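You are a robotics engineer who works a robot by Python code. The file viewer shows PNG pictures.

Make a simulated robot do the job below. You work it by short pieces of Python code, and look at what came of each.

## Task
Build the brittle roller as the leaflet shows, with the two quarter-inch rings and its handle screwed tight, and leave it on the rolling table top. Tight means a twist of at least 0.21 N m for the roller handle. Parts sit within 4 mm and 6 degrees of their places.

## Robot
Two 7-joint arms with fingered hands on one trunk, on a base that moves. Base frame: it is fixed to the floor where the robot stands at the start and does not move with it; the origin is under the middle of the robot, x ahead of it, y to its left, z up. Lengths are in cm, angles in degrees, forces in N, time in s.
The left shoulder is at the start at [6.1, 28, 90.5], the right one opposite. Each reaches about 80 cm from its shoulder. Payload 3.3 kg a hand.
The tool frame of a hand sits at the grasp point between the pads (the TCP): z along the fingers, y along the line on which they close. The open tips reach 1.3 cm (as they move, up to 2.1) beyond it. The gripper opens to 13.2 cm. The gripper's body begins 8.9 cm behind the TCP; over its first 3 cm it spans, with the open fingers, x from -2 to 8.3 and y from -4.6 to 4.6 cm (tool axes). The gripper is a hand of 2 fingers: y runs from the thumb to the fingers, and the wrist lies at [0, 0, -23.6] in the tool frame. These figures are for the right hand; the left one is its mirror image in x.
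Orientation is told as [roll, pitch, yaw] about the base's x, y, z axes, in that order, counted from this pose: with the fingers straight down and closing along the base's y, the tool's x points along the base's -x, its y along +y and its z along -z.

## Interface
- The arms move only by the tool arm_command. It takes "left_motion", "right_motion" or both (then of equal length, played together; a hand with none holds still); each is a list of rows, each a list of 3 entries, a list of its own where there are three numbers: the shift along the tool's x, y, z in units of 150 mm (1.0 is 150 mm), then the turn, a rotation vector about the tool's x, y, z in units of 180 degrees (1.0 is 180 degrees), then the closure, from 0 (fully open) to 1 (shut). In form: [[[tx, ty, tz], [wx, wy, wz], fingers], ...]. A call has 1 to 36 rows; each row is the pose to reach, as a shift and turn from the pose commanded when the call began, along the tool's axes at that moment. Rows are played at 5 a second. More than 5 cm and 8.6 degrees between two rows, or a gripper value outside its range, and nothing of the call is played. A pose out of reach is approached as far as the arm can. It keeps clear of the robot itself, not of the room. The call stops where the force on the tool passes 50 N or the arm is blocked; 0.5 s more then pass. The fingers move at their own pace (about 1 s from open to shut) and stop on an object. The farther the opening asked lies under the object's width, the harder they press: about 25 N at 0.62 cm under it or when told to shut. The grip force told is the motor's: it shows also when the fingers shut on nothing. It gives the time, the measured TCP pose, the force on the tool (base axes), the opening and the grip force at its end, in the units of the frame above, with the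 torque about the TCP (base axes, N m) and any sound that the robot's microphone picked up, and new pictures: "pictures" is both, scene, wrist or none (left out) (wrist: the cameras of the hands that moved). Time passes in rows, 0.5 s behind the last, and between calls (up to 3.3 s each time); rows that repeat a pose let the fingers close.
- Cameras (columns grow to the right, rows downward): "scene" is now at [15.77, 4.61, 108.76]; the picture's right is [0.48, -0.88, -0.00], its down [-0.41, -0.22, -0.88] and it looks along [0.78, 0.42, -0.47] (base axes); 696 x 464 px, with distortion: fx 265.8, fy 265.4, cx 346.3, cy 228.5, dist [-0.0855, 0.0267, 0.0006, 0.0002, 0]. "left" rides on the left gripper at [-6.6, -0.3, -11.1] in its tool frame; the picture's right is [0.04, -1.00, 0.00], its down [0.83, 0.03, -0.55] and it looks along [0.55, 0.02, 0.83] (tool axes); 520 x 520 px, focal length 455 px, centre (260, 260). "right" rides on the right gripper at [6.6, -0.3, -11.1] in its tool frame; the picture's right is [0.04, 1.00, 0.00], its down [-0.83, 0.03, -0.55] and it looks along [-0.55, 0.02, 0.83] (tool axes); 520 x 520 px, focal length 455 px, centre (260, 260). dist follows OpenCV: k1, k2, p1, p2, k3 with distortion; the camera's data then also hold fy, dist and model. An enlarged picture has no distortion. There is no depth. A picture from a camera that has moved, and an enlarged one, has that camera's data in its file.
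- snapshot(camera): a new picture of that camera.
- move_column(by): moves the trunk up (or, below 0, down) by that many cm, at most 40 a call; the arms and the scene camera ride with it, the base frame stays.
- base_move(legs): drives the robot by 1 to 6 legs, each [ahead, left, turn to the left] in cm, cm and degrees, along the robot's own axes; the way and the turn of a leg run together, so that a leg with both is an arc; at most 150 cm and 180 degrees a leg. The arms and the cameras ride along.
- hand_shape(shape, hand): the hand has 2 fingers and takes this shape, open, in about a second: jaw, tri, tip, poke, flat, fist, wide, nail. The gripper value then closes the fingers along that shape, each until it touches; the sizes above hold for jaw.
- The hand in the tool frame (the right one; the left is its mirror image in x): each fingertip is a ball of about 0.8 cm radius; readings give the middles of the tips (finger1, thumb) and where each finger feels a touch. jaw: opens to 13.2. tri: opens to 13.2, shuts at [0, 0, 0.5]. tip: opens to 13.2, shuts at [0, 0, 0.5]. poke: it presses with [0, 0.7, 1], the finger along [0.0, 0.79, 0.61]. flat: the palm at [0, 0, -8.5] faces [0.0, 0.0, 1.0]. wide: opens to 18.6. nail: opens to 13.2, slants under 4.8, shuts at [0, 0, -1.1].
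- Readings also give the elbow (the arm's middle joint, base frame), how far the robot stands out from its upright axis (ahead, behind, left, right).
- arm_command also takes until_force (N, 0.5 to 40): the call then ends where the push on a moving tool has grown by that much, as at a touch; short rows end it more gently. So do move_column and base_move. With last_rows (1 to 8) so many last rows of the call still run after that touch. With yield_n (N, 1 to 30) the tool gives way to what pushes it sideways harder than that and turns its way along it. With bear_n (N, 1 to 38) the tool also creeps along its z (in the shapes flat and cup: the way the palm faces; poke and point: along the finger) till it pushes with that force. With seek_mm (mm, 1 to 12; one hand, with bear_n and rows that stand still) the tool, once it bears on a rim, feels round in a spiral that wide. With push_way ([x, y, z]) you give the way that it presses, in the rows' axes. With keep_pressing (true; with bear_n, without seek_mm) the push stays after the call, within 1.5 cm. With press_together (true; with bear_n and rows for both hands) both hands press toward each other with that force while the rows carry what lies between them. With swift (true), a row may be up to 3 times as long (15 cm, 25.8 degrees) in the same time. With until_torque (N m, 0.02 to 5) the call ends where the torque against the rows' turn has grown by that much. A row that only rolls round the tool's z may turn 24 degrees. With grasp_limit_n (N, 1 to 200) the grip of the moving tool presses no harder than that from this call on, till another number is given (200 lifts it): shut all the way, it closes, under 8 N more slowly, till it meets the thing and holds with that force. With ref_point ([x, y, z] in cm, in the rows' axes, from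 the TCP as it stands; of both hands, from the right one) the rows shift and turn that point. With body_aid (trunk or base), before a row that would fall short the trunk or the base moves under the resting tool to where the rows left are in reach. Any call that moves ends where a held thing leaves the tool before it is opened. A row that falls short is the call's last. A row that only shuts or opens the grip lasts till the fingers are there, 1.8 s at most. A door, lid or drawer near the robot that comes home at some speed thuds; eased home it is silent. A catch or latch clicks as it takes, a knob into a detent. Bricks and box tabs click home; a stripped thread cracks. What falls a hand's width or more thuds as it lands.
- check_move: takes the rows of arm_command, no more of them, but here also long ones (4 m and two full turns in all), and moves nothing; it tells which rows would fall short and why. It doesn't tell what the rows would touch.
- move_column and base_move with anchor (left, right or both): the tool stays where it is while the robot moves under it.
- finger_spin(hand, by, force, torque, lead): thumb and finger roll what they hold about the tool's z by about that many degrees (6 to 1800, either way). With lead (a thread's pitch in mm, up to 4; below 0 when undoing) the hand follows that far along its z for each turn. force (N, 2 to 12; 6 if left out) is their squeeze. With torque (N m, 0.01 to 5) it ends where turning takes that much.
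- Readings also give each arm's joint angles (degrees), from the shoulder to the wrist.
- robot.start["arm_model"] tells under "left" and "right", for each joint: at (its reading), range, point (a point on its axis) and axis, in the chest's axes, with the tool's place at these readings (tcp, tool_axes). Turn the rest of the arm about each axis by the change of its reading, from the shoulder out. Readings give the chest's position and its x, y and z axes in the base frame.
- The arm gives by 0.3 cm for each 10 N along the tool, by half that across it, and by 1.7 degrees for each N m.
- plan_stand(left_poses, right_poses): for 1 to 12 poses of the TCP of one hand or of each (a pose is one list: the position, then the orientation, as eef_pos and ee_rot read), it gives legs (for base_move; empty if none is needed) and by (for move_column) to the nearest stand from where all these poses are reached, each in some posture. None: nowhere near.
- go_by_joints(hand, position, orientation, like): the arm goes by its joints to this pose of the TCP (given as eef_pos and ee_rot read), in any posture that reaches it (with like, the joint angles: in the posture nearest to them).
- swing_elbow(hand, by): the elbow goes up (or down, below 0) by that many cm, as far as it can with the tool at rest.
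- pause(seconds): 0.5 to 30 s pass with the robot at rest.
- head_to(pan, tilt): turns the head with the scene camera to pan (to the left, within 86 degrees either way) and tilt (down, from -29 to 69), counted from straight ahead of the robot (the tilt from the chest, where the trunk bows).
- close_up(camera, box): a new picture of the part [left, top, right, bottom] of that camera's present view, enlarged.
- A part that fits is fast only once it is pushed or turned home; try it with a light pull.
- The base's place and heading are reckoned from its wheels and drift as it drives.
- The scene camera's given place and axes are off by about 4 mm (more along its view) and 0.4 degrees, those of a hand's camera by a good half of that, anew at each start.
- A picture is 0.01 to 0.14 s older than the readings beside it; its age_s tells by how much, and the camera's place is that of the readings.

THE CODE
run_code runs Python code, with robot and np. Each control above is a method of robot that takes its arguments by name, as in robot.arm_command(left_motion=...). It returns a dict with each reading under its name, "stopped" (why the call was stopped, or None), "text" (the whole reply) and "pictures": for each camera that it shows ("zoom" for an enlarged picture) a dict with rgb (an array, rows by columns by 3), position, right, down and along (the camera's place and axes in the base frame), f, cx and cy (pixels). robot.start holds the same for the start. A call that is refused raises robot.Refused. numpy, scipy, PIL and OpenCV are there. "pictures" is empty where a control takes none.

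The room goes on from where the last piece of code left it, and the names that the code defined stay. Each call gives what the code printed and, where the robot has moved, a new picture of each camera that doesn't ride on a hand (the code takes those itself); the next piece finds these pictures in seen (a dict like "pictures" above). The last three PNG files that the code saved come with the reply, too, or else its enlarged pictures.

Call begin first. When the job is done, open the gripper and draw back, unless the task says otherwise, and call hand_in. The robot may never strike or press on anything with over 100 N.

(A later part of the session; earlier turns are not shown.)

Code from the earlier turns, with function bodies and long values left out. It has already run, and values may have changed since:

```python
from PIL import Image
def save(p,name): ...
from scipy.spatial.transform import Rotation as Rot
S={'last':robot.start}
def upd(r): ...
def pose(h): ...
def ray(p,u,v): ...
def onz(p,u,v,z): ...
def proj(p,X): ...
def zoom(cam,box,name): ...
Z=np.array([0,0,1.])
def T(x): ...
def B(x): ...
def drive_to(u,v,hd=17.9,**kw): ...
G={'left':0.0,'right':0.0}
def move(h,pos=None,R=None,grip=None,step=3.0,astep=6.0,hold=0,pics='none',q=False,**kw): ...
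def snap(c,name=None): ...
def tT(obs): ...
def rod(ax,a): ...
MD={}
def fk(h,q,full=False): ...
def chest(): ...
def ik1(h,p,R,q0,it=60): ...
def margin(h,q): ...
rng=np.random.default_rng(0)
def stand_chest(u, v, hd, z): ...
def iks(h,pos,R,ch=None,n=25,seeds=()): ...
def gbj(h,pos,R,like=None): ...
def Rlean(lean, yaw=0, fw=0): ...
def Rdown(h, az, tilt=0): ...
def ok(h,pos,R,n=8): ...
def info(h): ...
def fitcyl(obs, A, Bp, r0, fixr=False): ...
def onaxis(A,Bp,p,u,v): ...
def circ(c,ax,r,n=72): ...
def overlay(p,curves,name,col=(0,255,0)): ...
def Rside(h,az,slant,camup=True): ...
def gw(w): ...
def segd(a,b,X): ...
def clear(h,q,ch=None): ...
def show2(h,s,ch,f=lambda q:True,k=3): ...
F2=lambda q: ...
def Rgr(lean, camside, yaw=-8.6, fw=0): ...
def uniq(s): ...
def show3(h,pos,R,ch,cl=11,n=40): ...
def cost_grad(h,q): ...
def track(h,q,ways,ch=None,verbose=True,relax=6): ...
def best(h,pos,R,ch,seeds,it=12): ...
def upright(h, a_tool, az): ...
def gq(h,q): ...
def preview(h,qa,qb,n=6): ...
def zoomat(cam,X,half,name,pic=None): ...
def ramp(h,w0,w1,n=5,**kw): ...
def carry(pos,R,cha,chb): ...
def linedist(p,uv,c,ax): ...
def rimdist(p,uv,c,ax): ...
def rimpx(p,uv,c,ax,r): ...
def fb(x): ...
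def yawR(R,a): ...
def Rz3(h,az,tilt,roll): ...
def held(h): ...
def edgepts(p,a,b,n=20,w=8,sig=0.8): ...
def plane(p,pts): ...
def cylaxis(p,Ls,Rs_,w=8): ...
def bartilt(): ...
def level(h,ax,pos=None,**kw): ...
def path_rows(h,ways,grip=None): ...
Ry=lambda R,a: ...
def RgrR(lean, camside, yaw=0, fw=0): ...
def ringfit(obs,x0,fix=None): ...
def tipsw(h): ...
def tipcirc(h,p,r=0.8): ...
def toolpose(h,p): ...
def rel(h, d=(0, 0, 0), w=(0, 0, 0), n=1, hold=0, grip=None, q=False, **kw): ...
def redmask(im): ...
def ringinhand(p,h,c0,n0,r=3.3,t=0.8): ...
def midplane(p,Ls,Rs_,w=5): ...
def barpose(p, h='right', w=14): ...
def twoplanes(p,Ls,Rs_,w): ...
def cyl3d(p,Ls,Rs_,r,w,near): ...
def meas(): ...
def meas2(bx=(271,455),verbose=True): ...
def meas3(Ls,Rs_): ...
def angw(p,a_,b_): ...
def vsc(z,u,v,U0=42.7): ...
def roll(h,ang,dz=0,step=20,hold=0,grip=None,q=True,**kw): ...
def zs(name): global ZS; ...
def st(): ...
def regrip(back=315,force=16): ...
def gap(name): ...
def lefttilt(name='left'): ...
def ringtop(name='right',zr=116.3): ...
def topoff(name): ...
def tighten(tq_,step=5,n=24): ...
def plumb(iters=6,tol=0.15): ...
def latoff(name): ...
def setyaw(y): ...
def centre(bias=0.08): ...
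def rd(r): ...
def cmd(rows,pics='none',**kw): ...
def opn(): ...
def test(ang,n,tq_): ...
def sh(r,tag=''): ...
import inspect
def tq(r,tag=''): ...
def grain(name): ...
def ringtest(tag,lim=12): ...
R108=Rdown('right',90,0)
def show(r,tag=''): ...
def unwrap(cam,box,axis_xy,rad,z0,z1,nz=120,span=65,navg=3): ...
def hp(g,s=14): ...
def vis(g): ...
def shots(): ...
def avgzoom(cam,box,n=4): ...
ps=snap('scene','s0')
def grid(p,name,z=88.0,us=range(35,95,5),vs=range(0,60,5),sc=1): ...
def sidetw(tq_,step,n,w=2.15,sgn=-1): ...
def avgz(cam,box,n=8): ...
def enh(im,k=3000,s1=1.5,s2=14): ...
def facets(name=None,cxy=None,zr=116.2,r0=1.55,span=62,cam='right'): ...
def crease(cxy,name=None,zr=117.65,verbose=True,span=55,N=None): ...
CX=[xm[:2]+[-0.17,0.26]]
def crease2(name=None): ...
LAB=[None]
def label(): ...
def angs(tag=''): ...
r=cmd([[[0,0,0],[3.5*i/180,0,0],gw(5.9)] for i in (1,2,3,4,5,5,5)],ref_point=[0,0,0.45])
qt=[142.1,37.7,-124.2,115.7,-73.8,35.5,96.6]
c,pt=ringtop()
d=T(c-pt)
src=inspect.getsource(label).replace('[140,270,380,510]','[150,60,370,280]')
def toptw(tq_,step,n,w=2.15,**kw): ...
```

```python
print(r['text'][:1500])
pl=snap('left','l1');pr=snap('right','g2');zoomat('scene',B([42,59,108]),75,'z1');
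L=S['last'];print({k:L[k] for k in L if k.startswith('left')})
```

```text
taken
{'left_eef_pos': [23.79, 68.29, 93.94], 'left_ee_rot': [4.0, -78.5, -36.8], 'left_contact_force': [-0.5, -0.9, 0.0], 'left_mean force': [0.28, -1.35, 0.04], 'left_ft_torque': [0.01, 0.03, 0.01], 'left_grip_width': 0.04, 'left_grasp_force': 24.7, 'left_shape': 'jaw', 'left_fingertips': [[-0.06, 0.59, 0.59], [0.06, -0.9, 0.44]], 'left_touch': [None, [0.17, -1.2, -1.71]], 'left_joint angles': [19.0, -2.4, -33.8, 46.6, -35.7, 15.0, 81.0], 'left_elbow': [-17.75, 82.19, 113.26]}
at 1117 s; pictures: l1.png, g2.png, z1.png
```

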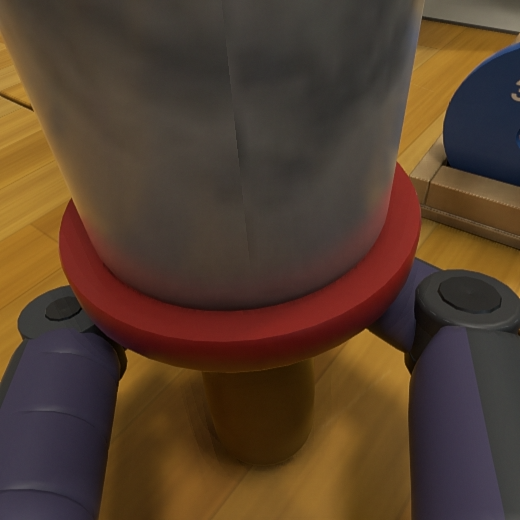

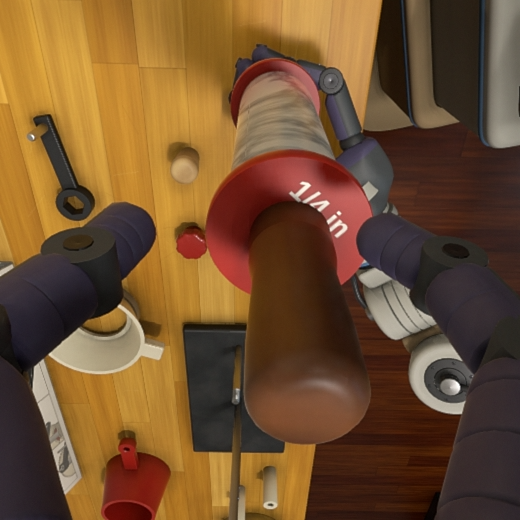

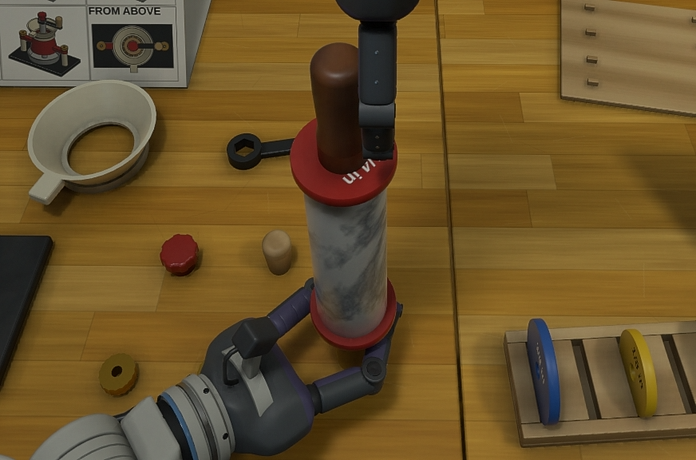

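```python
c2,pt=ringtop('r1')
x,ax,k=cyl3d(pl,[((5,50),(72,225))],[((420,20),(385,215))],2.68,6,B([42,59,100]));print('barrel from left cam',T(x),T(ax),k)
print('foot near edge',T(onz(pl,262,468,88.1)))
z=zoom('right',[200,30,380,210],'z2')
print('left TCP',T(pose('left')[0]),'axes',T(pose('left')[1][:,2]),T(pose('left')[1][:,1]))
```

```text
ring2 [ 42.04  59.53 116.3 ] r 3.28 n 86 rel right [-1.4   2.16] rel left [-1.59  1.86]
barrel from left cam [ 42.02020448  60.08501646 100.        ] [ 0.01929109 -0.032036    0.99930053] (11, 20)
foot near edge [41.17076503 61.19210119 88.1       ]
left TCP [43.6278143 57.6723679 93.94     ] axes [ 0.62180847 -0.75749592 -0.19888228] [0.77464943 0.63223797 0.0139072 ]
at 1117 s; pictures: r1.png, z2.png
```

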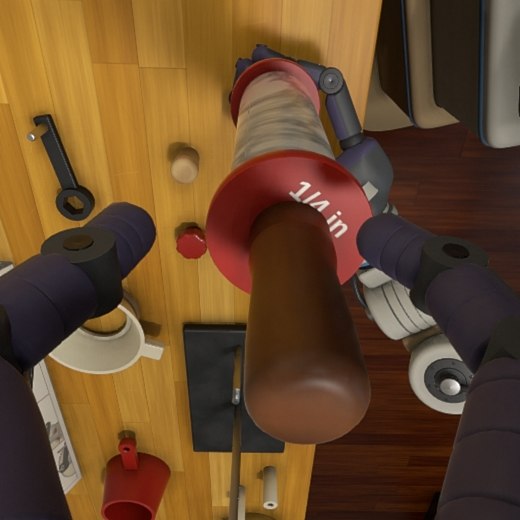

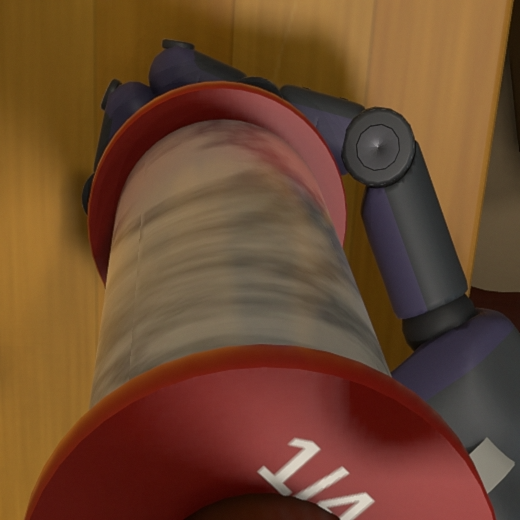

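```python
d=T(c2-pt);print(d)
r=rel('right',(d[0]*0.6,0.2,0),n=3,hold=1,grip=gw(8.4));
r=rel('right',(d[0]*0.4+0.1,d[1]-0.2-0.25,0),n=4,hold=2)
c2,pt=ringtop('r1');d=T(c2-pt)
zs('zs')
```

```text
[-1.39557974  2.16489619 -4.23530738]
right at T [ 42.49  57.67 120.66] F [ 0.1 -0.  -0.1] mean None T [ 0.01  0.02 -0.04] w 8.33 gf 0.0 stop None
right at T [ 42.24  59.41 120.59] F [-0.4 -0.2 -0.2] mean [-0.   0.2  0.1] T [0.01 0.01 0.  ] w 8.34 gf 0.1 stop None
ring2 [ 42.26  59.55 116.3 ] r 3.29 n 102 rel right [0.05 0.29] rel left [-1.38  1.86]
at 1119 s; pictures: scene, r1.png, zs.png
```

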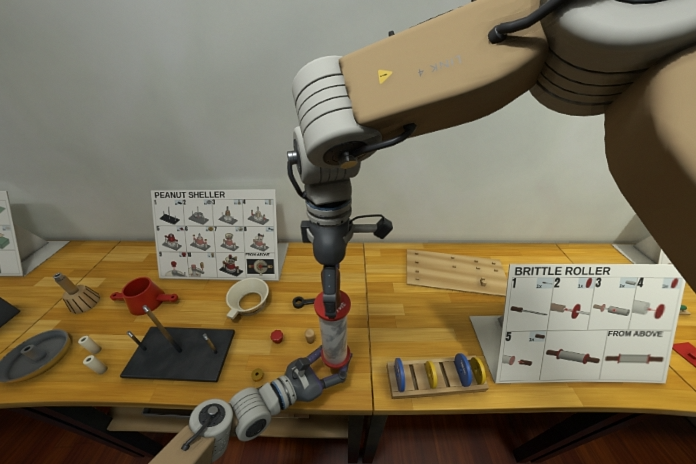

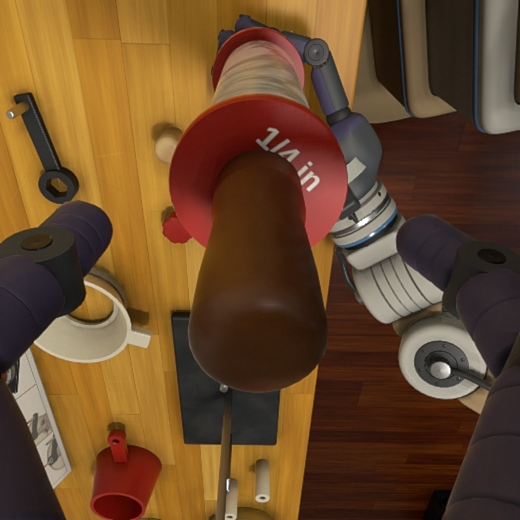

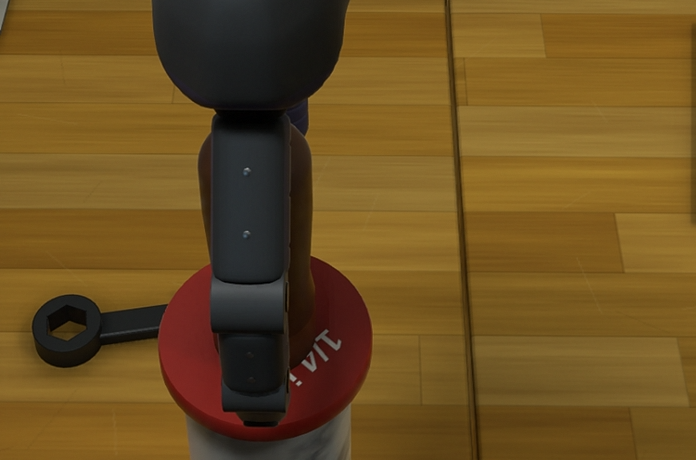

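```python
g8=gw(8.4)
r=rel('right',(0,0,-3.8),n=5,hold=1,until_force=4)
r=rel('right',(0,0,-1.8),n=12,until_force=4)
r=cmd([[[0,0,0],[0,0,0],g8]]*10,bear_n=12,keep_pressing=True);show(r);held('left')
def tilt(name='l1',Ls=None,Rs_=None,w=10):
    pl=snap('left',name)
    x,ax,k=cyl3d(pl,Ls,Rs_,2.68,w,B([42,59,100]));print('barrel from left cam',T(x).round(2),'tilt deg',np.degrees(T(ax)[:2]).round(1),k);return x,ax
x,ax=tilt('l1',[((5,50),(72,225))],[((420,20),(385,215))])
c2,pt=ringtop('r1')
```

```text
right at T [ 42.1   59.28 116.84] F [-0.8  0.6  0.2] mean None T [0.   0.01 0.02] w 8.39 gf 0.2 stop None
right at T [ 42.22  59.31 115.61] F [0.2 0.5 2. ] mean None T [ 0.   -0.03  0.01] w 8.39 gf 0.1 stop stopped in row 11 (right hand): the force on the tool changed by as much as was asked; the commanded pose now lies on the row's line, as far along as the tool got
 t 1126.0 P [ 42.11  59.53 115.66] yaw 107.8 Rtq [ 0.02 -0.01 -0.03] Ltq [ 0.01  0.03 -0.02] RF [ 0.  -1.3 11.3] LF [-0.2 -0.3  0.2] None
   tips [[-0.06, 0.59, 0.59], [0.06, -0.9, 0.44]] touch [None, [0.15, -1.29, -1.79]] T [ 0.01  0.03 -0.02]
barrel from left cam [ 42.03  60.11 100.  ] tilt deg [0.  0.6] (13, 20)
ring2 [ 42.22  59.58 116.3 ] r 3.21 n 102 rel right [-0.    0.15] rel left [-1.39  1.87]
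at 1126 s; pictures: scene, l1.png, r1.png
```

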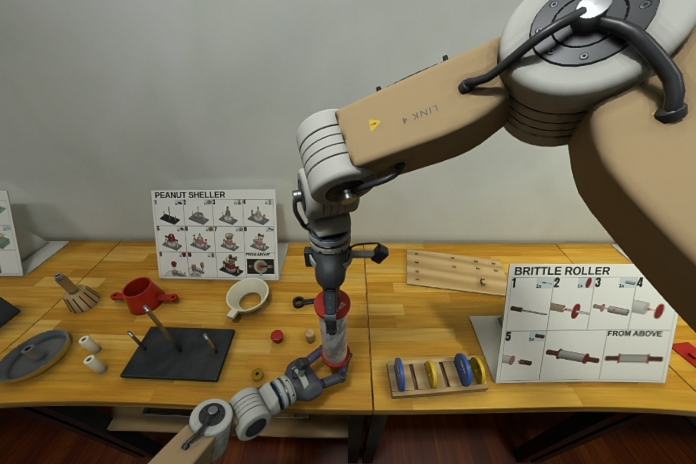

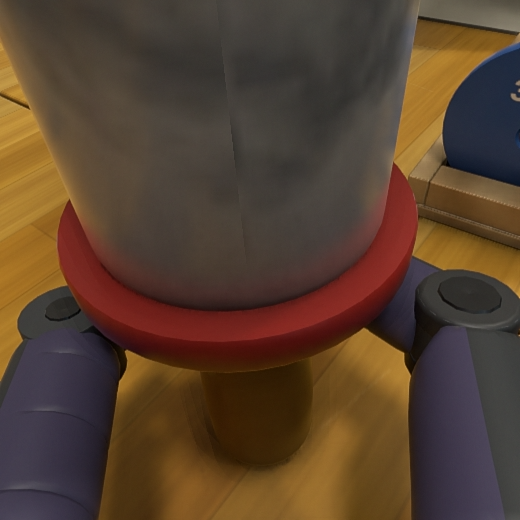

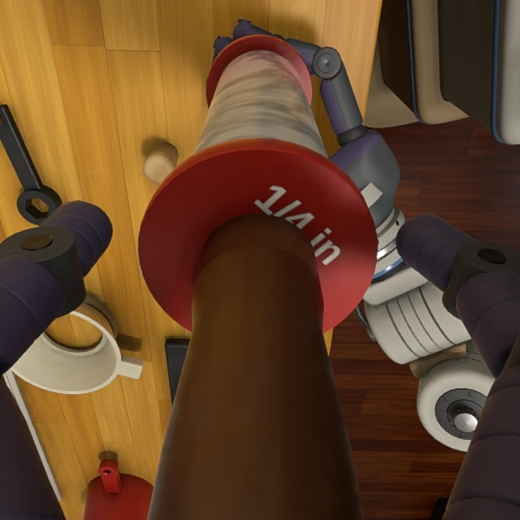

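```python
pL,RL=pose('left');AX=np.array([42.1,59.9])
fz=T(RL[:,2]);fz[2]=0;fz/=np.linalg.norm(fz);azL=np.degrees(np.arctan2(fz[1],fz[0]));print(azL)
RL0=Rside('left',azL,0,True)
P0=np.r_[AX,93.9]-0.4*fz;P1=np.r_[AX,106.5]-0.4*fz
track('left',S['last']['left_joint angles'],[(B(P0),RL),(B(P0+[0,0,7]),RL),(B(P1),RL0),(B(P1),Rside('left',azL+12,0,True)),(B(P1),Rside('left',azL-12,0,True))]);
print(G)
```

```text
-50.514273795977495
   [42. 60. 94.] m24 err0.0 cl 37.8 [ 17.   4. -37.  54. -34.  16.  86.] elbow [  7.  86. 113.]
   [ 42.  60. 101.] m29 err0.0 cl 39.2 [ 13.  10. -38.  79. -32.   2.  99.] elbow [  4.  89. 112.]
   [ 42.  60. 106.] m34 err0.0 cl 39.6 [ 13.  12. -38.  83. -29.  12. 102.] elbow [  3.  89. 112.]
   [ 42.  60. 106.] m32 err0.0 cl 39.8 [  4.   9. -41.  90. -13.   5.  99.] elbow [ -0.  87. 111.]
   [ 42.  60. 106.] m35 err0.0 cl 39.8 [ 27.  16. -51.  72. -32.  26. 110.] elbow [  9.  93. 115.]
{'left': 1.0, 'right': 0.36363636363636354}
at 1126 s; pictures: none, as the robot has not moved
```

```python
r=ramp('left',0,9.0,10);show(r)
r=move('left',B(P0),RL,step=0.8,hold=2,until_force=5);show(r)
pl=snap('left','l1');snap('right','r1');
```

```text
w 8.77 None
 t 1130.9 P [ 42.2   59.34 114.91] yaw 107.8 Rtq [-0.01 -0.05  0.01] Ltq [-0.01 -0.01  0.  ] RF [0.1 0.3 4.8] LF [ 0.   0.1 -0.1] None
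left at T [42.5  58.57 93.53] err [ 0.65 -1.64 -0.37] aerr 1.9 F [ 0.4 -0.3  0.6] w 9.07 gf 0.0 stop stopped in row 3 (left hand): the force on the tool changed by as much as was asked; the commanded pose now lies on the row's line, as far along as the tool got
   > left joints allow a turn about the tool's z of: [350.0, -80.0]
   > stopped in row 3 (left hand): the force on the tool changed by as much as was asked; the commanded pose now lies on the row's line, as far along as the tool got
 t 1132.3 P [ 42.07  59.36 113.77] yaw 107.8 Rtq [ 0.01 -0.   -0.01] Ltq [ 0.01 -0.01  0.04] RF [1.1 0.2 0. ] LF [ 0.4 -0.3  0.6] stopped in row 3 (left hand): the force on the tool changed by as much as was asked; the commanded pose now lies on the row's line, as far along as the tool got
at 1133 s; pictures: scene, l1.png, r1.png
```

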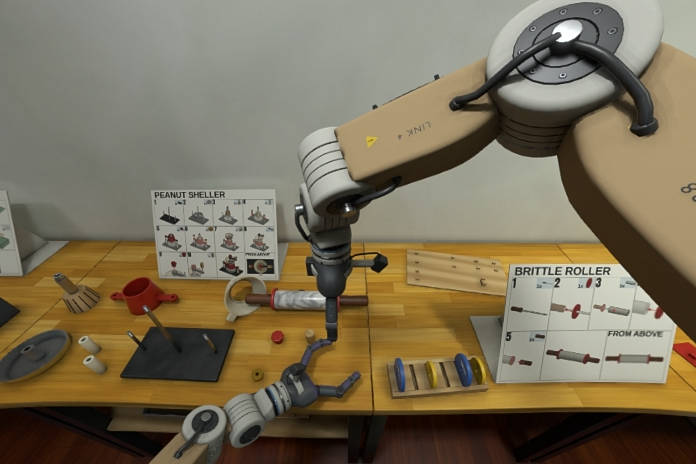

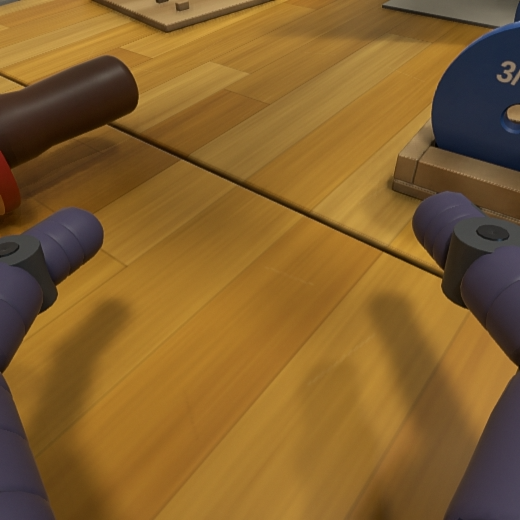

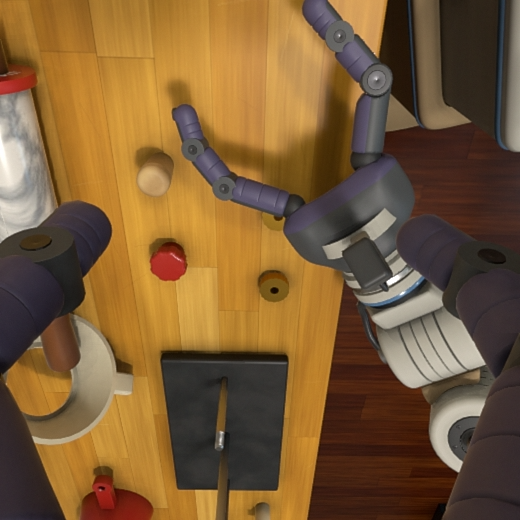

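```python
print(S['last']['text'])
rel('right',(0,0,16),n=8,hold=1)
z=zoom('scene',[200,245,395,375],'z1')
pn=snap('scene','s1')
a=Image.fromarray(ps['rgb'][245:375,200:395]).resize((780,520),Image.BICUBIC);b_=Image.fromarray(pn['rgb'][245:375,200:395]).resize((780,520),Image.BICUBIC)
Image.fromarray(np.vstack([np.array(a),np.array(b_)])).save('cmp.png')
```

```text
time_s: 1132.3
left_eef_pos: [22.44, 68.8, 93.53]
left_ee_rot: [-5.5, -78.6, -27.2]
left_contact_force: [0.5, -0.2, 0.6]
left_ft_torque: [0.01, -0.01, 0.04]
left_grip_width: 9.07
left_grasp_force: 0.0
left_shape: jaw
left_fingertips: [[0.05, 5.31, 0.5], [-0.05, -5.31, 0.53]]
left_joint angles: [17.5, -1.0, -32.7, 48.0, -37.3, 15.3, 82.1]
left_elbow: [-18.86, 82.68, 112.85]
right_eef_pos: [21.79, 69.42, 113.77]
right_ee_rot: [0.2, 0.4, 107.8]
right_contact_force: [1.0, 0.5, 0.0]
right_still pressing with: 12
right_ft_torque: [0.01, 0.0, -0.01]
right_grip_width: 8.39
right_grasp_force: 0.0
right_shape: jaw
right_fingertips: [[0.03, 4.97, 0.52], [-0.03, -5.16, 0.49]]
right_joint angles: [121.2, -4.9, -128.1, 89.3, -49.6, 31.6, 21.0]
right_elbow: [21.06, 49.64, 153.09]
left joints allow a turn about the tool's z of: [350.0, -80.0]
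trunk travel left (down, up): [-67.9, 8.2]
robot x, y, heading: [-15.06, 53.8, 33.9]
stands out: [47.0, 31.0, 34.1, 33.9]
chest position: [-14.63, 54.01, 139.73]
chest axes: [[0.8301, 0.5576, -0.0045], [-0.5576, 0.8301, -0.0001], [0.0036, 0.0026, 1.0]]
head pan, tilt: [-15.0, 38.1]
stopped in row 3 (left hand): the force on the tool changed by as much as was asked; the commanded pose now lies on the row's line, as far along as the tool got
right at T [ 42.05  59.41 129.58] F [-0.5 -0.6 -0.7] mean None T [0.01 0.01 0.  ] w 8.39 gf 0.1 stop None
at 1135 s; pictures: scene, z1.png, s1.png, cmp.png
```

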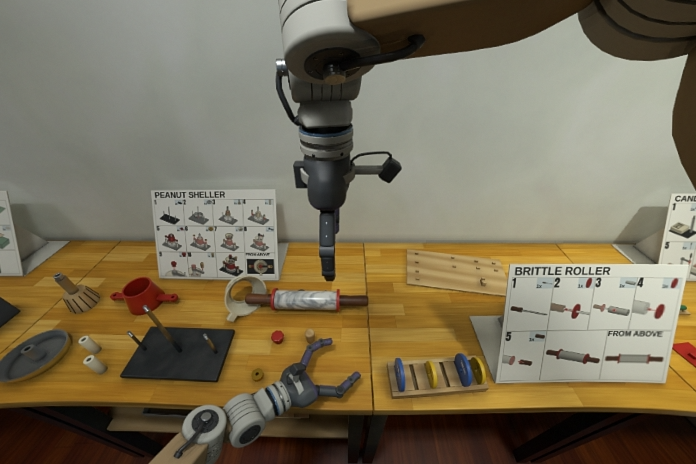

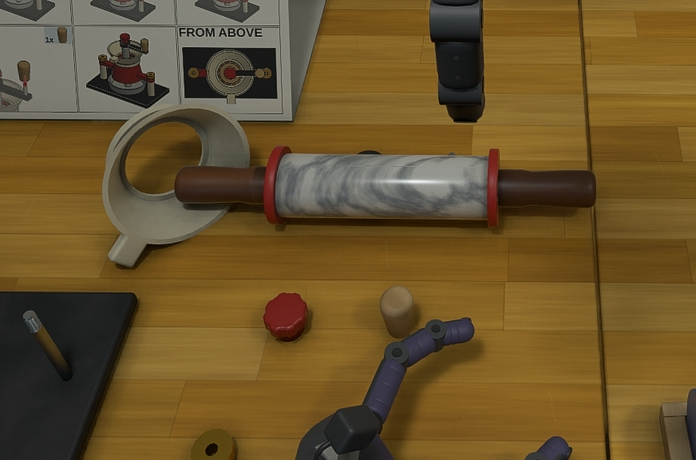

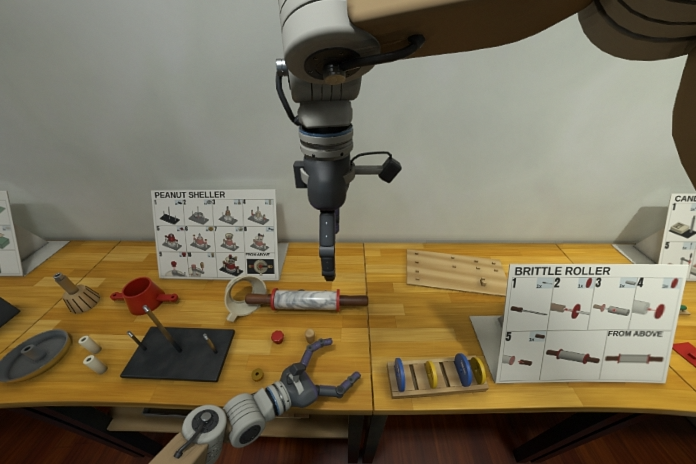

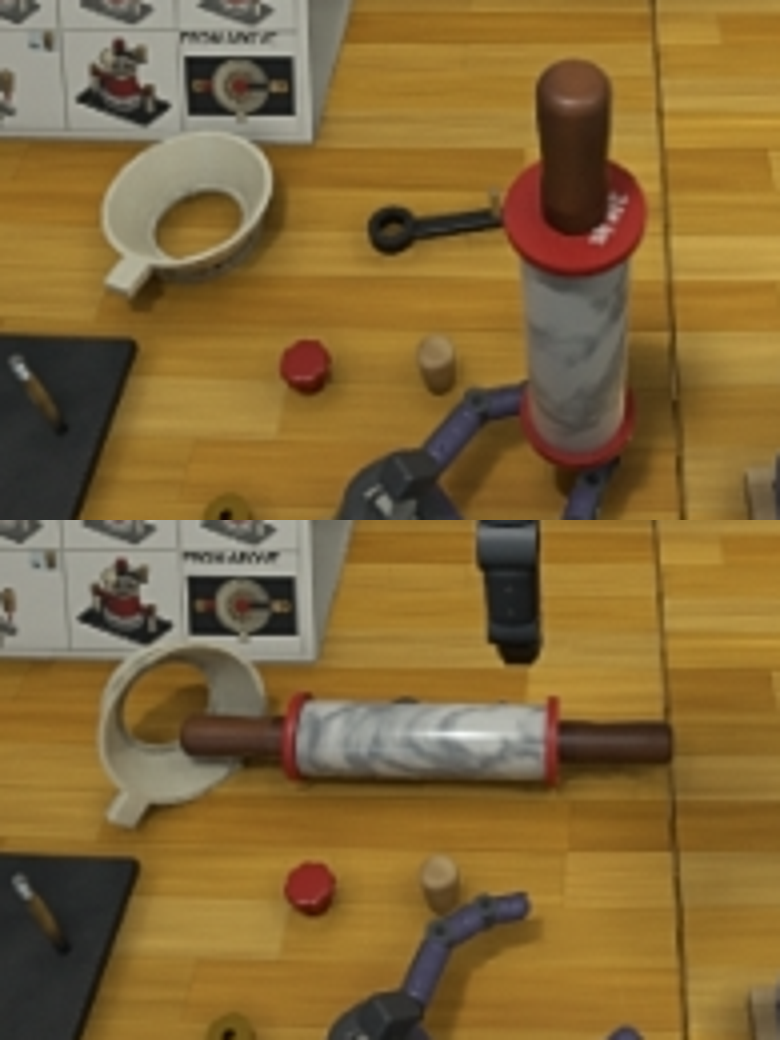

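```python
RL=pose('left')[1]
ways=[(B([41,58,104]),RL),(B([44,66,110]),Rside('left',-10,20,True)),(B([48,70,108]),Rside('left',0,35,True))]
track('left',S['last']['left_joint angles'],ways)
move('right',B([40,36,130]),Rdown('right',60,0),grip=gw(4),q=True)
move('left',*ways[0],q=True);move('left',*ways[1],grip=gw(9));move('left',*ways[2],hold=2)
pl=snap('left','l1');
```

```text
[ 41.  58. 104.] m25 err0.0 cl 37.4 [ 11.   8. -37.  88. -33.  -6. 103.] elbow [  3.  88. 112.]
   [ 44.  66. 110.] m24 err0.0 cl 38.7 [  4.   1. -54. 111.  33. -41.  80.] elbow [  0.  82. 111.]
   [ 48.  70. 108.] m22 err0.0 cl 46.3 [ 22.  -1. -60. 100.  50. -64.  84.] elbow [  9.  84. 113.]
left at T [ 43.92  66.16 110.16] err [-0.08  0.16  0.16] aerr 0.4 F [ 0.  -0.6  0.4] w 9.08 gf 0.0 stop None
   > left joints allow a turn about the tool's z of: [320.0, -10.0]
left at T [ 48.11  69.85 107.87] err [ 0.11 -0.15 -0.13] aerr 0.1 F [ 0.2 -0.2  0.4] w 9.08 gf 0.0 stop None
   > left joints allow a turn about the tool's z of: [360.0, 0.0]
at 1144 s; pictures: scene, l1.png
```

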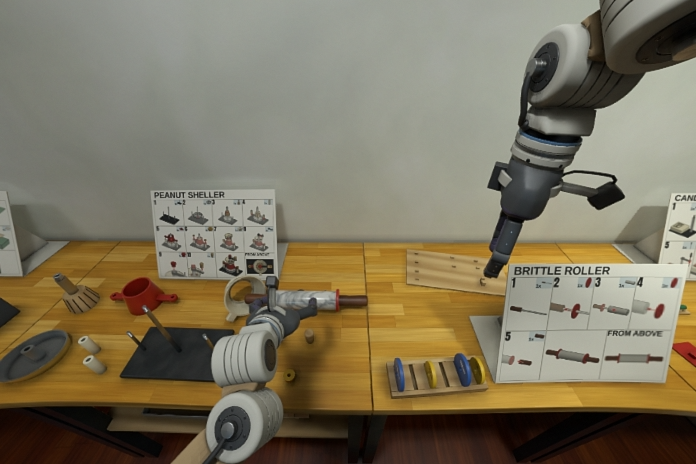

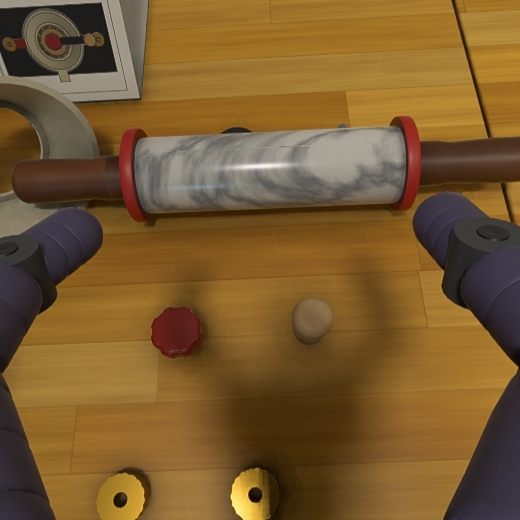

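```python
zoom('left',[0,70,200,270],'z1');zoom('left',[340,70,520,250],'z2')
for uv in [(133,175),(406,164),(12,182)]:
    print(T(onz(pl,*uv,91.3)).round(2))
n1,n2,k=twoplanes(pl,[((160,137),(385,128))],[((160,212),(385,205))],4);o=np.array(pl['position']);ax=np.cross(n1,n2);ax/=np.linalg.norm(ax);near=B([62,67.5,91.3])
n1=n1*np.sign(n1@(near-o));n2=n2*np.sign(n2@(near-o));x=np.linalg.solve(np.stack([n1,n2,ax]),[2.68+n1@o,2.68+n2@o,ax@near]);print(T(x).round(2),T(ax).round(3),k)
upd(robot.head_to(pan=0,tilt=60));snap('scene','s2');
```

```text
[61.01 79.33 91.3 ]
[61.02 59.44 91.3 ]
[60.82 88.26 91.3 ]
[60.54 67.52 91.96] [-0.006 -1.     0.019] (19, 20)
at 1145 s; pictures: scene, z1.png, z2.png, s2.png
```

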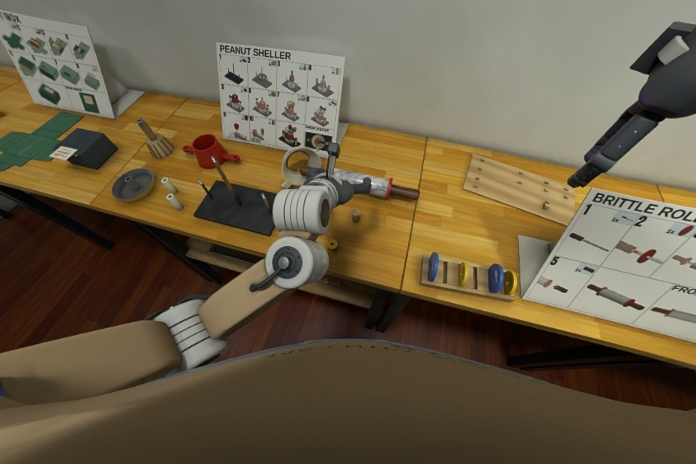

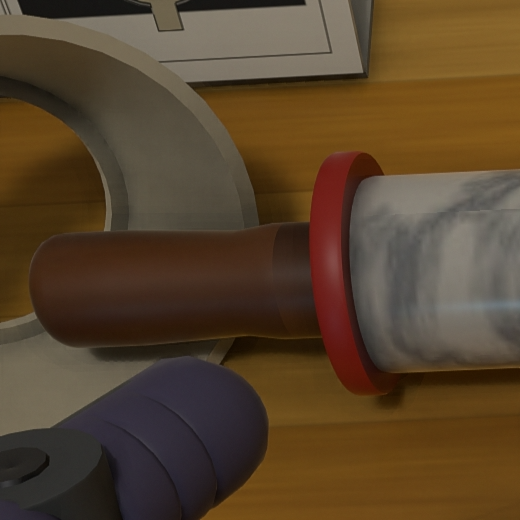

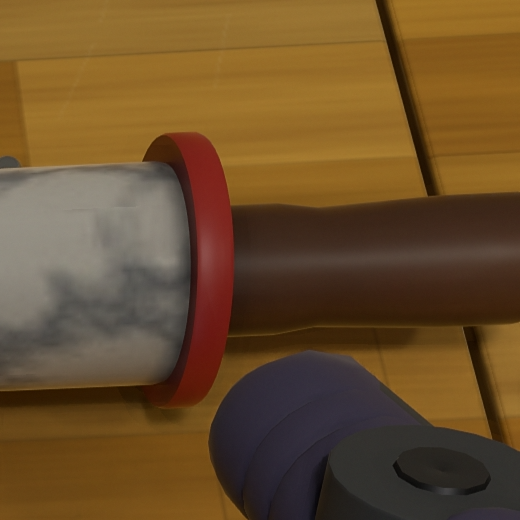

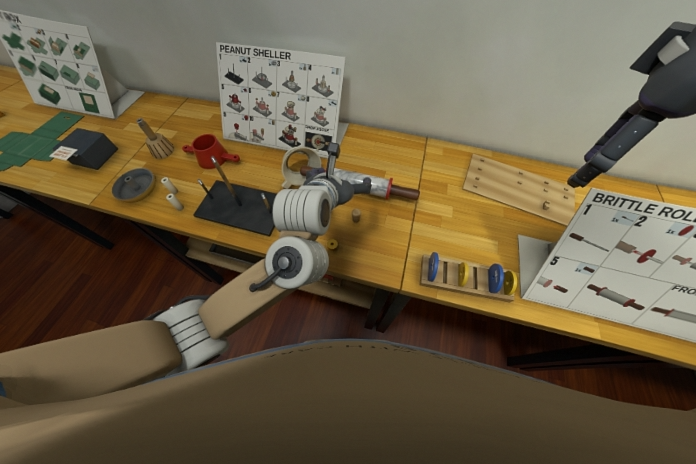

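```python
upd(robot.head_to(pan=0,tilt=38))
rgL=MD['left']['rng'];print(rgL.T)
qL=np.array(S['last']['left_joint angles']);print(qL)
def Rtop(h,azcam,lean,azlean=0):
    # top-down, camera looks toward azcam; fingers leaned by 'lean' toward azlean
    a=np.radians(azlean);k=B([np.sin(a),-np.cos(a),0])
    return Rot.from_rotvec(k*np.radians(lean)).as_matrix()@Rdown(h,azcam,0)
print(T(Rtop('left',90,15)[:,2]))
seeds=[rgL[:,0]+(0.15+0.7*rng.random(7))*(rgL[:,1]-rgL[:,0]) for _ in range(8)]+[qL]
for v,hd,z in [(55.8,0,125),(55.8,-15,125),(55.8,-15,112),(55.8,-30,125),(45,-15,125),(45,0,112),(45,0,100)]:
    chh=stand_chest(2.2,v,hd,z)
    for azc in (90,-90):
        m,q=best('left',[60.8,69.4,91.5],Rtop('left',azc,10),chh,seeds)
        if q is not None: print(v,hd,z,azc,'m%.0f'%m,q.round(0),'elbow',T(chh[0]+chh[1]@fk('left',q,True)[2][3]).round(0))
        else: print(v,hd,z,azc,'none')
```

```text
[[ -66.  -23. -147.    2.  -84. -115. -172.]
 [ 170.  147.  147.  144.   84.  115.  172.]]
[ 18.6  -4.3 -55.4 100.6  50.6 -61.5  77.9]
[ 2.58819045e-01 -1.32958174e-18 -9.65925826e-01]
55.8 0 125 90 m14 [ 67.  -9. -10.  28. -31. -83.  44.] elbow [ 32.  78. 116.]
55.8 0 125 -90 m4 [ 69. -19.  -5.  22.  36. -80. 163.] elbow [ 31.  74. 117.]
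55.8 -15 125 90 m17 [  97.   21. -115.   62.  -67.    7.  149.] elbow [ 41.  83. 127.]
55.8 -15 125 -90 m21 [  99.   20. -121.   64.  -63.   10.  -28.] elbow [ 41.  82. 128.]
55.8 -15 112 90 m14 [ 122.   20. -125.   72.  -70.   23.  155.] elbow [ 40.  83. 124.]
55.8 -15 112 -90 m17 [ 123.   20. -128.   73.  -67.   25.  -23.] elbow [ 39.  83. 124.]
55.8 -30 125 90 m11 [ 100.   50. -113.   91.  -70.   -4.  161.] elbow [ 46.  86. 127.]
55.8 -30 125 -90 m18 [ 104.   49. -121.   92.  -66.   -1.  -17.] elbow [ 46.  86. 129.]
45 -15 125 90 m18 [  98.   38. -115.   71.  -66.    4.  139.] elbow [ 40.  80. 127.]
45 -15 125 -90 m21 [ 100.   38. -119.   72.  -63.    6.  -39.] elbow [ 40.  80. 128.]
45 0 112 90 m13 [ 114.    3. -134.   38.  -68.   40.  129.] elbow [ 34.  72. 120.]
45 0 112 -90 m13 [114. -10. 134.  36.  70.  40.  61.] elbow [ 34.  70. 120.]
45 0 100 90 m1 [ 111.    3.   19.    3.  -72. -110.   69.] elbow [ 35.  75. 109.]
45 0 100 -90 m1 [ 111.  -10.  -18.    3.   72. -110.  119.] elbow [ 34.  67. 109.]
at 1147 s; pictures: scene
```

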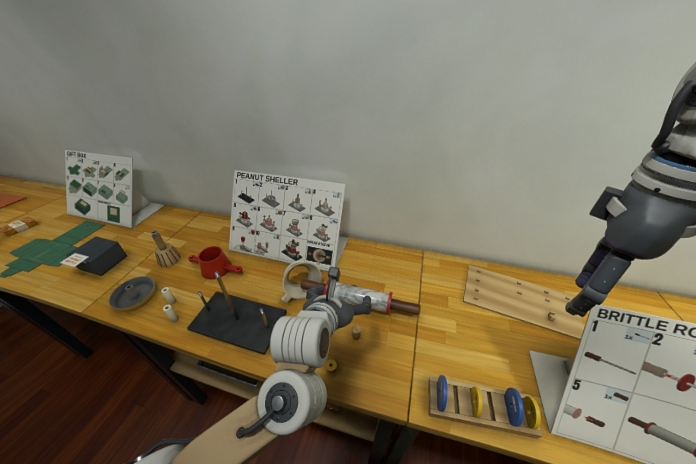

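```python
move('left',B([44,68,122]),Rside('left',-5,20,True),grip=gw(5),hold=1)
r=drive_to(2.2,50,17.9-16);print(r['robot x, y, heading'],r['stopped'],T(np.r_[r['robot x, y, heading'][:2],0]))
r=upd(robot.move_column(by=-10));print(T(r['chest position']),r['stopped'],T(pose('left')[0]),T(pose('right')[0]))
upd(robot.head_to(pan=25,tilt=36))
ch=chest();qL=np.array(S['last']['left_joint angles']);print(qL)
for azc in (90,-90):
    print(azc);sL=show3('left',[57,68,110],Rtop('left',azc,10),ch,cl=8,n=40)
```

```text
left at T [ 43.9   68.1  122.09] err [-0.1   0.1   0.09] aerr 0.3 F [0.8 0.8 0.7] w 4.93 gf 0.1 stop None
   > left joints allow a turn about the tool's z of: [360.0, -20.0]
[-13.32, 48.04, 2.0] None [ 2.09017446 49.80858531  0.        ]
[  2.57767544  49.75621358 129.54      ] None [ 44.03174692  38.4581404  112.18      ] [ 23.89643471  13.07833737 120.1       ]
[  83.    15.7 -111.1  128.    22.   -90.2  171.9]
90
   m6 [ 119.   33. -116.   84.  -78.   15.  155.] elbow [ 38.  83. 141.] 47.0
   m1 [ 126.  -22.  129.   89.   59.   25. -141.] elbow [ 32.  61. 144.] 47.1
   m0 [-60. 147.  62.  85. -76.  16. 155.] elbow [ 38.  83. 141.] 47.1
-90
   m14 [ 127.   29. -133.   88.  -64.   23.  -20.] elbow [ 37.  82. 144.] 47.0
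   m4 [132. -17. 143.  92.  44.  30.  32.] elbow [ 32.  63. 147.] 47.0
   m0 [-60. 147.  62.  85. -76.  16. -25.] elbow [ 38.  83. 141.] 47.1
at 1155 s; pictures: scene
```

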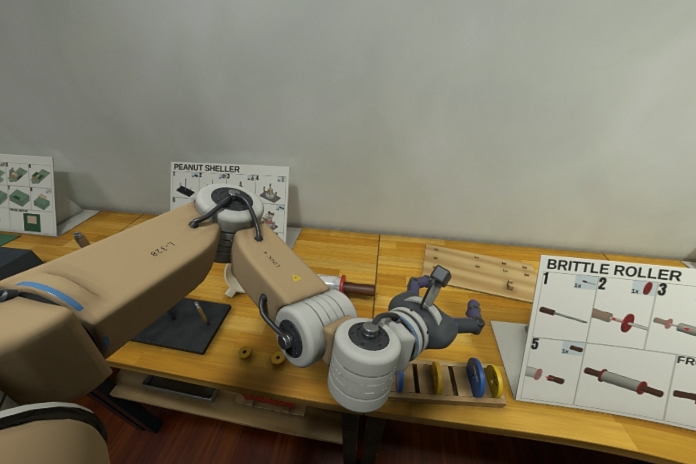

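```python
q1=sL[0][1];preview('left',qL,q1,9)
track('left',q1,[(B([60.8,69.4,100]),Rtop('left',-90,8)),(B([60.8,69.4,91.5]),Rtop('left',-90,5))]);
```

```text
tcp [ 44.  38. 112.] wrist [ 26.  52. 120.] elbow [ 41.  73. 125.]
  tcp [ 46.  36. 113.] wrist [ 29.  52. 119.] elbow [ 41.  74. 128.]
  tcp [ 48.  35. 111.] wrist [ 33.  52. 119.] elbow [ 41.  75. 130.]
  tcp [ 50.  37. 109.] wrist [ 37.  53. 119.] elbow [ 41.  76. 133.]
  tcp [ 54.  40. 107.] wrist [ 41.  55. 121.] elbow [ 40.  77. 135.]
  tcp [ 57.  46. 105.] wrist [ 45.  57. 123.] elbow [ 40.  78. 138.]
  tcp [ 59.  54. 105.] wrist [ 49.  60. 126.] elbow [ 39.  79. 140.]
  tcp [ 59.  61. 107.] wrist [ 51.  64. 129.] elbow [ 38.  81. 142.]
  tcp [ 57.  68. 110.] wrist [ 53.  68. 133.] elbow [ 37.  82. 144.]
   [ 61.  69. 100.] m18 err0.0 cl 47.4 [ 106.   29. -125.   69.  -65.   16.  -33.] elbow [ 40.  81. 135.]
   [61. 69. 92.] m21 err0.0 cl 47.8 [  92.   25. -122.   54.  -61.   15.  -40.] elbow [ 41.  78. 129.]
at 1155 s; pictures: none, as the robot has not moved
```

```python
gbj('left',B([57,68,110]),Rtop('left',-90,10),like=q1)
RG=Rtop('left',-90,5)
move('left',B([60.2,69.4,101]),RG,grip=gw(7.6),hold=2)
pl=snap('left','l1');
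```

```text
left at T [ 57.    68.02 110.12] q [127.3, 30.1, -131.6, 89.5, -65.3, 22.0, -18.6] elbow [ 37.   82.7 144. ] stop None
left at T [ 60.27  69.52 100.96] err [ 0.07  0.12 -0.04] aerr 0.4 F [-0.3  1.  -0.4] w 7.53 gf 0.1 stop None
   > left joints allow a turn about the tool's z of: [150.0, -210.0]
at 1161 s; pictures: scene, l1.png
```

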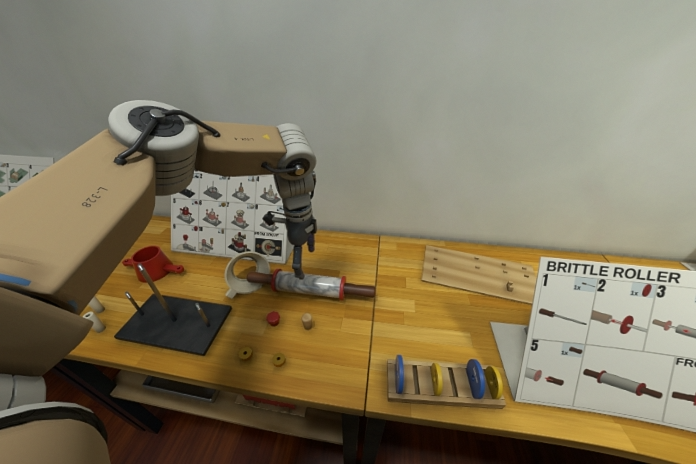

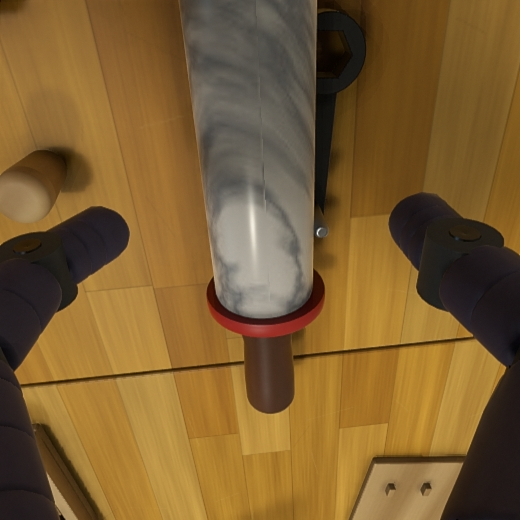

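```python
def lying(p,Ls,Rs_,near,w=4,r=2.68):
    n1,n2,k=twoplanes(p,Ls,Rs_,w);o=np.array(p['position']);ax=np.cross(n1,n2);ax/=np.linalg.norm(ax)
    n1=n1*np.sign(n1@(near-o));n2=n2*np.sign(n2@(near-o));x=np.linalg.solve(np.stack([n1,n2,ax]),[r+n1@o,r+n2@o,ax@near]);print('axis pt',T(x).round(2),'dir',T(ax).round(3),k);return x,ax
x,ax=lying(pl,[((181,10),(213,270))],[((317,100),(314,270))],B([60.8,69.4,91.3]))
ax*=np.sign(T(ax)[1])
def alongax(p,uv,off):
    o,d=ray(p,*uv);A_=np.stack([ax,-d],1);t=np.linalg.lstsq(A_,o-(x+off),rcond=None)[0];return T(x+ax*t[0]).round(2)
print('ring inner face top',alongax(pl,(266,325),Z*3.27),'outer',alongax(pl,(266,337),Z*3.27),'barrel end',alongax(pl,(265,318),Z*2.68))
print('crank hub now',T(onz(pl,328,52,89.1)).round(1),'post top',T(onz(pl,321,232,91.3)).round(1))
print('crank hub before',T(onz(ps,297.7,302,89.1)).round(1),'post top',T(onz(ps,323.7,293,91.3)).round(1))
print('hopper before: rim',[T(onz(ps,*uv,93)).round(1) for uv in [(226,297),(268,291),(249,278),(244,314),(229,317)]],'hole',T(onz(ps,250,301.5,88.3)).round(1))
```

```text
axis pt [60.64 69.4  91.76] dir [ 0.006 -1.     0.004] (20, 19)
ring inner face top [60.69 61.03 91.79] outer [60.69 60.23 91.79] barrel end [60.69 60.98 91.79]
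crank hub now [64.4 72.4 89.1] post top [63.9 63.9 91.3]
crank hub before [61.4 71.7 89.1] post top [63.3 63.7 91.3]
hopper before: rim [array([59.6, 92.4, 93. ]), array([62.2, 80.3, 93. ]), array([67.2, 87.7, 93. ]), array([54. , 85.2, 93. ]), array([52.9, 89.1, 93. ])] hole [61.7 86.8 88.3]
at 1161 s; pictures: none, as the robot has not moved
```

```python
move('left',B([60.5,69.7,95.5]),RG,hold=2,until_force=5)
pl=snap('left','l1')
zoomat('scene',B([60.7,70,93]),50,'z1');
```

```text
left at T [60.46 69.57 95.45] err [-0.04 -0.13 -0.05] aerr 0.2 F [ 0.6  0.2 -0.3] w 7.53 gf 0.0 stop None
   > left joints allow a turn about the tool's z of: [150.0, -220.0]
at 1164 s; pictures: scene, l1.png, z1.png
```

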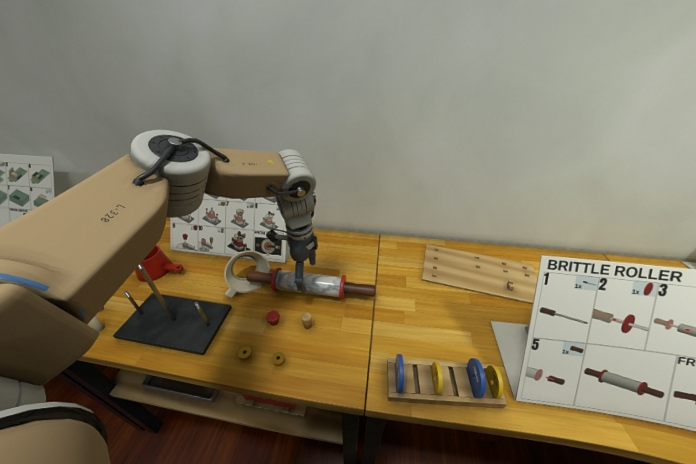

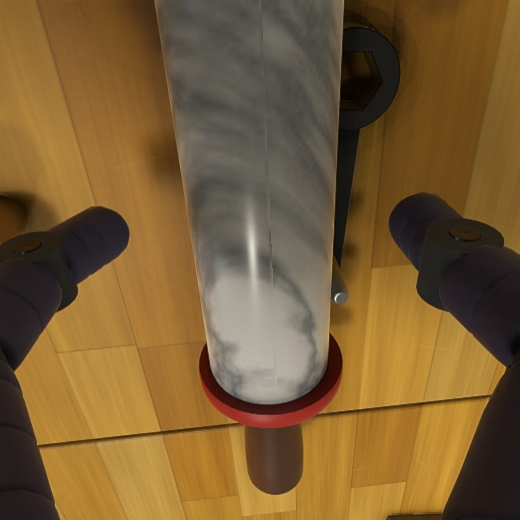

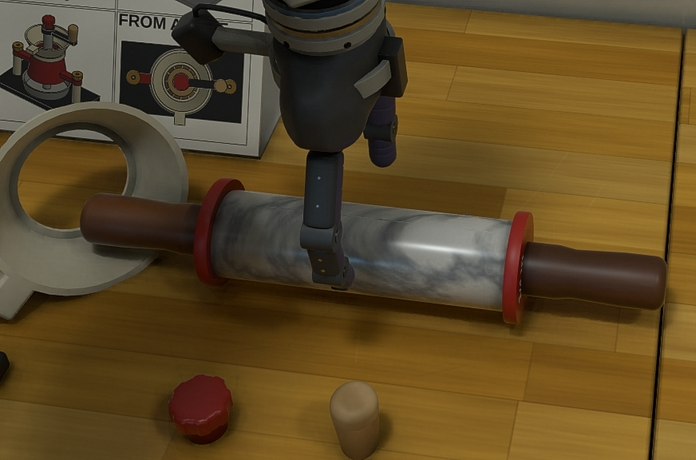

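```python
zz=zoomat('scene',B([60.7,70,93]),50,'z1')
ra,rb=T(onz(zz,218,232,91.4)),T(onz(zz,518,267,91.4));print(ra.round(2),rb.round(2),'mid',((ra+rb)/2).round(2))
pL,RL=pose('left');tp=[pL+RL@np.array(t) for t in S['last']['left_fingertips']]
print('tips proj',[np.round(proj(zz,t)) for t in tp],[T(t).round(2) for t in tp])
x,ax=lying(pl,[((157,10),(205,320))],[((342,140),(330,320))],B([60.8,69.4,91.3]),w=5)
ax*=np.sign(T(ax)[1]);print('barrel end',alongax(pl,(272,405),Z*2.68))
pt,Rt_=toolpose('left',pl);print('rel tool',Rt_.T@(x-pt))
```

```text
[60.42 78.68 91.4 ] [60.58 59.66 91.4 ] mid [60.5  69.17 91.4 ]
tips proj [array([333., 270.]), array([375., 149.])] [array([56.03, 69.58, 94.48]), array([65.15, 69.5 , 95.41])]
axis pt [60.75 69.4  91.66] dir [-0.004  1.    -0.005] (18, 19)
barrel end [60.78 60.9  91.7 ]
rel tool [0.19971137 0.01589163 3.82877481]
at 1164 s; pictures: z1.png
```

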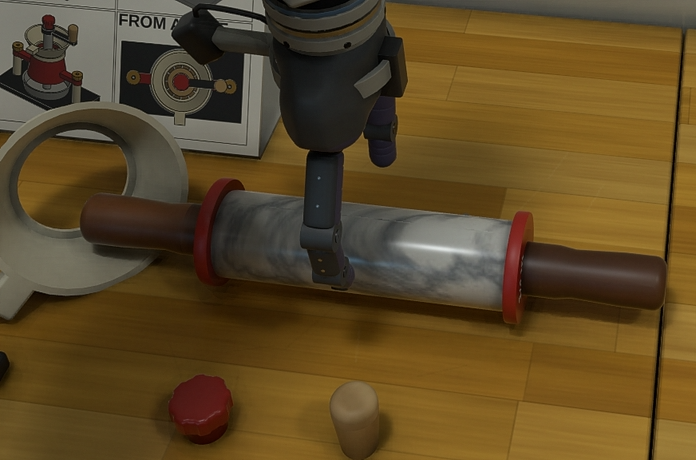

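```python
r=rel('left',(0.33,0,-3.85),n=6,hold=2,until_force=5)
def shl(r,tag=''): print(tag,'t',r['time_s'],'w',r['left_grip_width'],'gf',r['left_grasp_force'],'tips',r['left_fingertips'],'touch',r.get('left_touch'),'F',T(r['left_contact_force']).round(1),'Tq',T(r['left_ft_torque']).round(2),r['stopped'])
r=ramp('left',7.6,6.0,3,grasp_limit_n=200);shl(r)
r=rel('left',grip=gw(4.4),hold=3,q=True);shl(r)
r=upd(robot.pause(seconds=0.5));shl(r)
snap('left','l1');
```

```text
left at T [60.84 69.57 91.55] F [-0.3 -0.1 -0.7] mean [-0.1  0.4 -0.2] T [-0.   -0.01  0.01] w 7.53 gf 0.0 stop None
w 5.69 None
 t 1167.3 w 5.69 gf 0.1 tips [[-0.06, 3.59, 0.48], [-0.02, -3.69, 0.43]] touch None F [0.  0.7 0.6] Tq [-0.03 -0.    0.02] None
 t 1169.3 w 4.67 gf 8.7 tips [[-0.03, 2.84, 0.45], [-0.01, -3.17, 0.42]] touch None F [-0.1  0.4  8.8] Tq [-0.    0.03  0.  ] None
 t 1169.8 w 4.58 gf 8.2 tips [[-0.03, 2.84, 0.45], [-0.01, -3.17, 0.42]] touch [[-0.06, 2.49, 0.4], [0.01, -2.73, 0.41]] F [-1.2  0.3 12.4] Tq [ 0.02 -0.04 -0.01] None
at 1170 s; pictures: scene, l1.png
```

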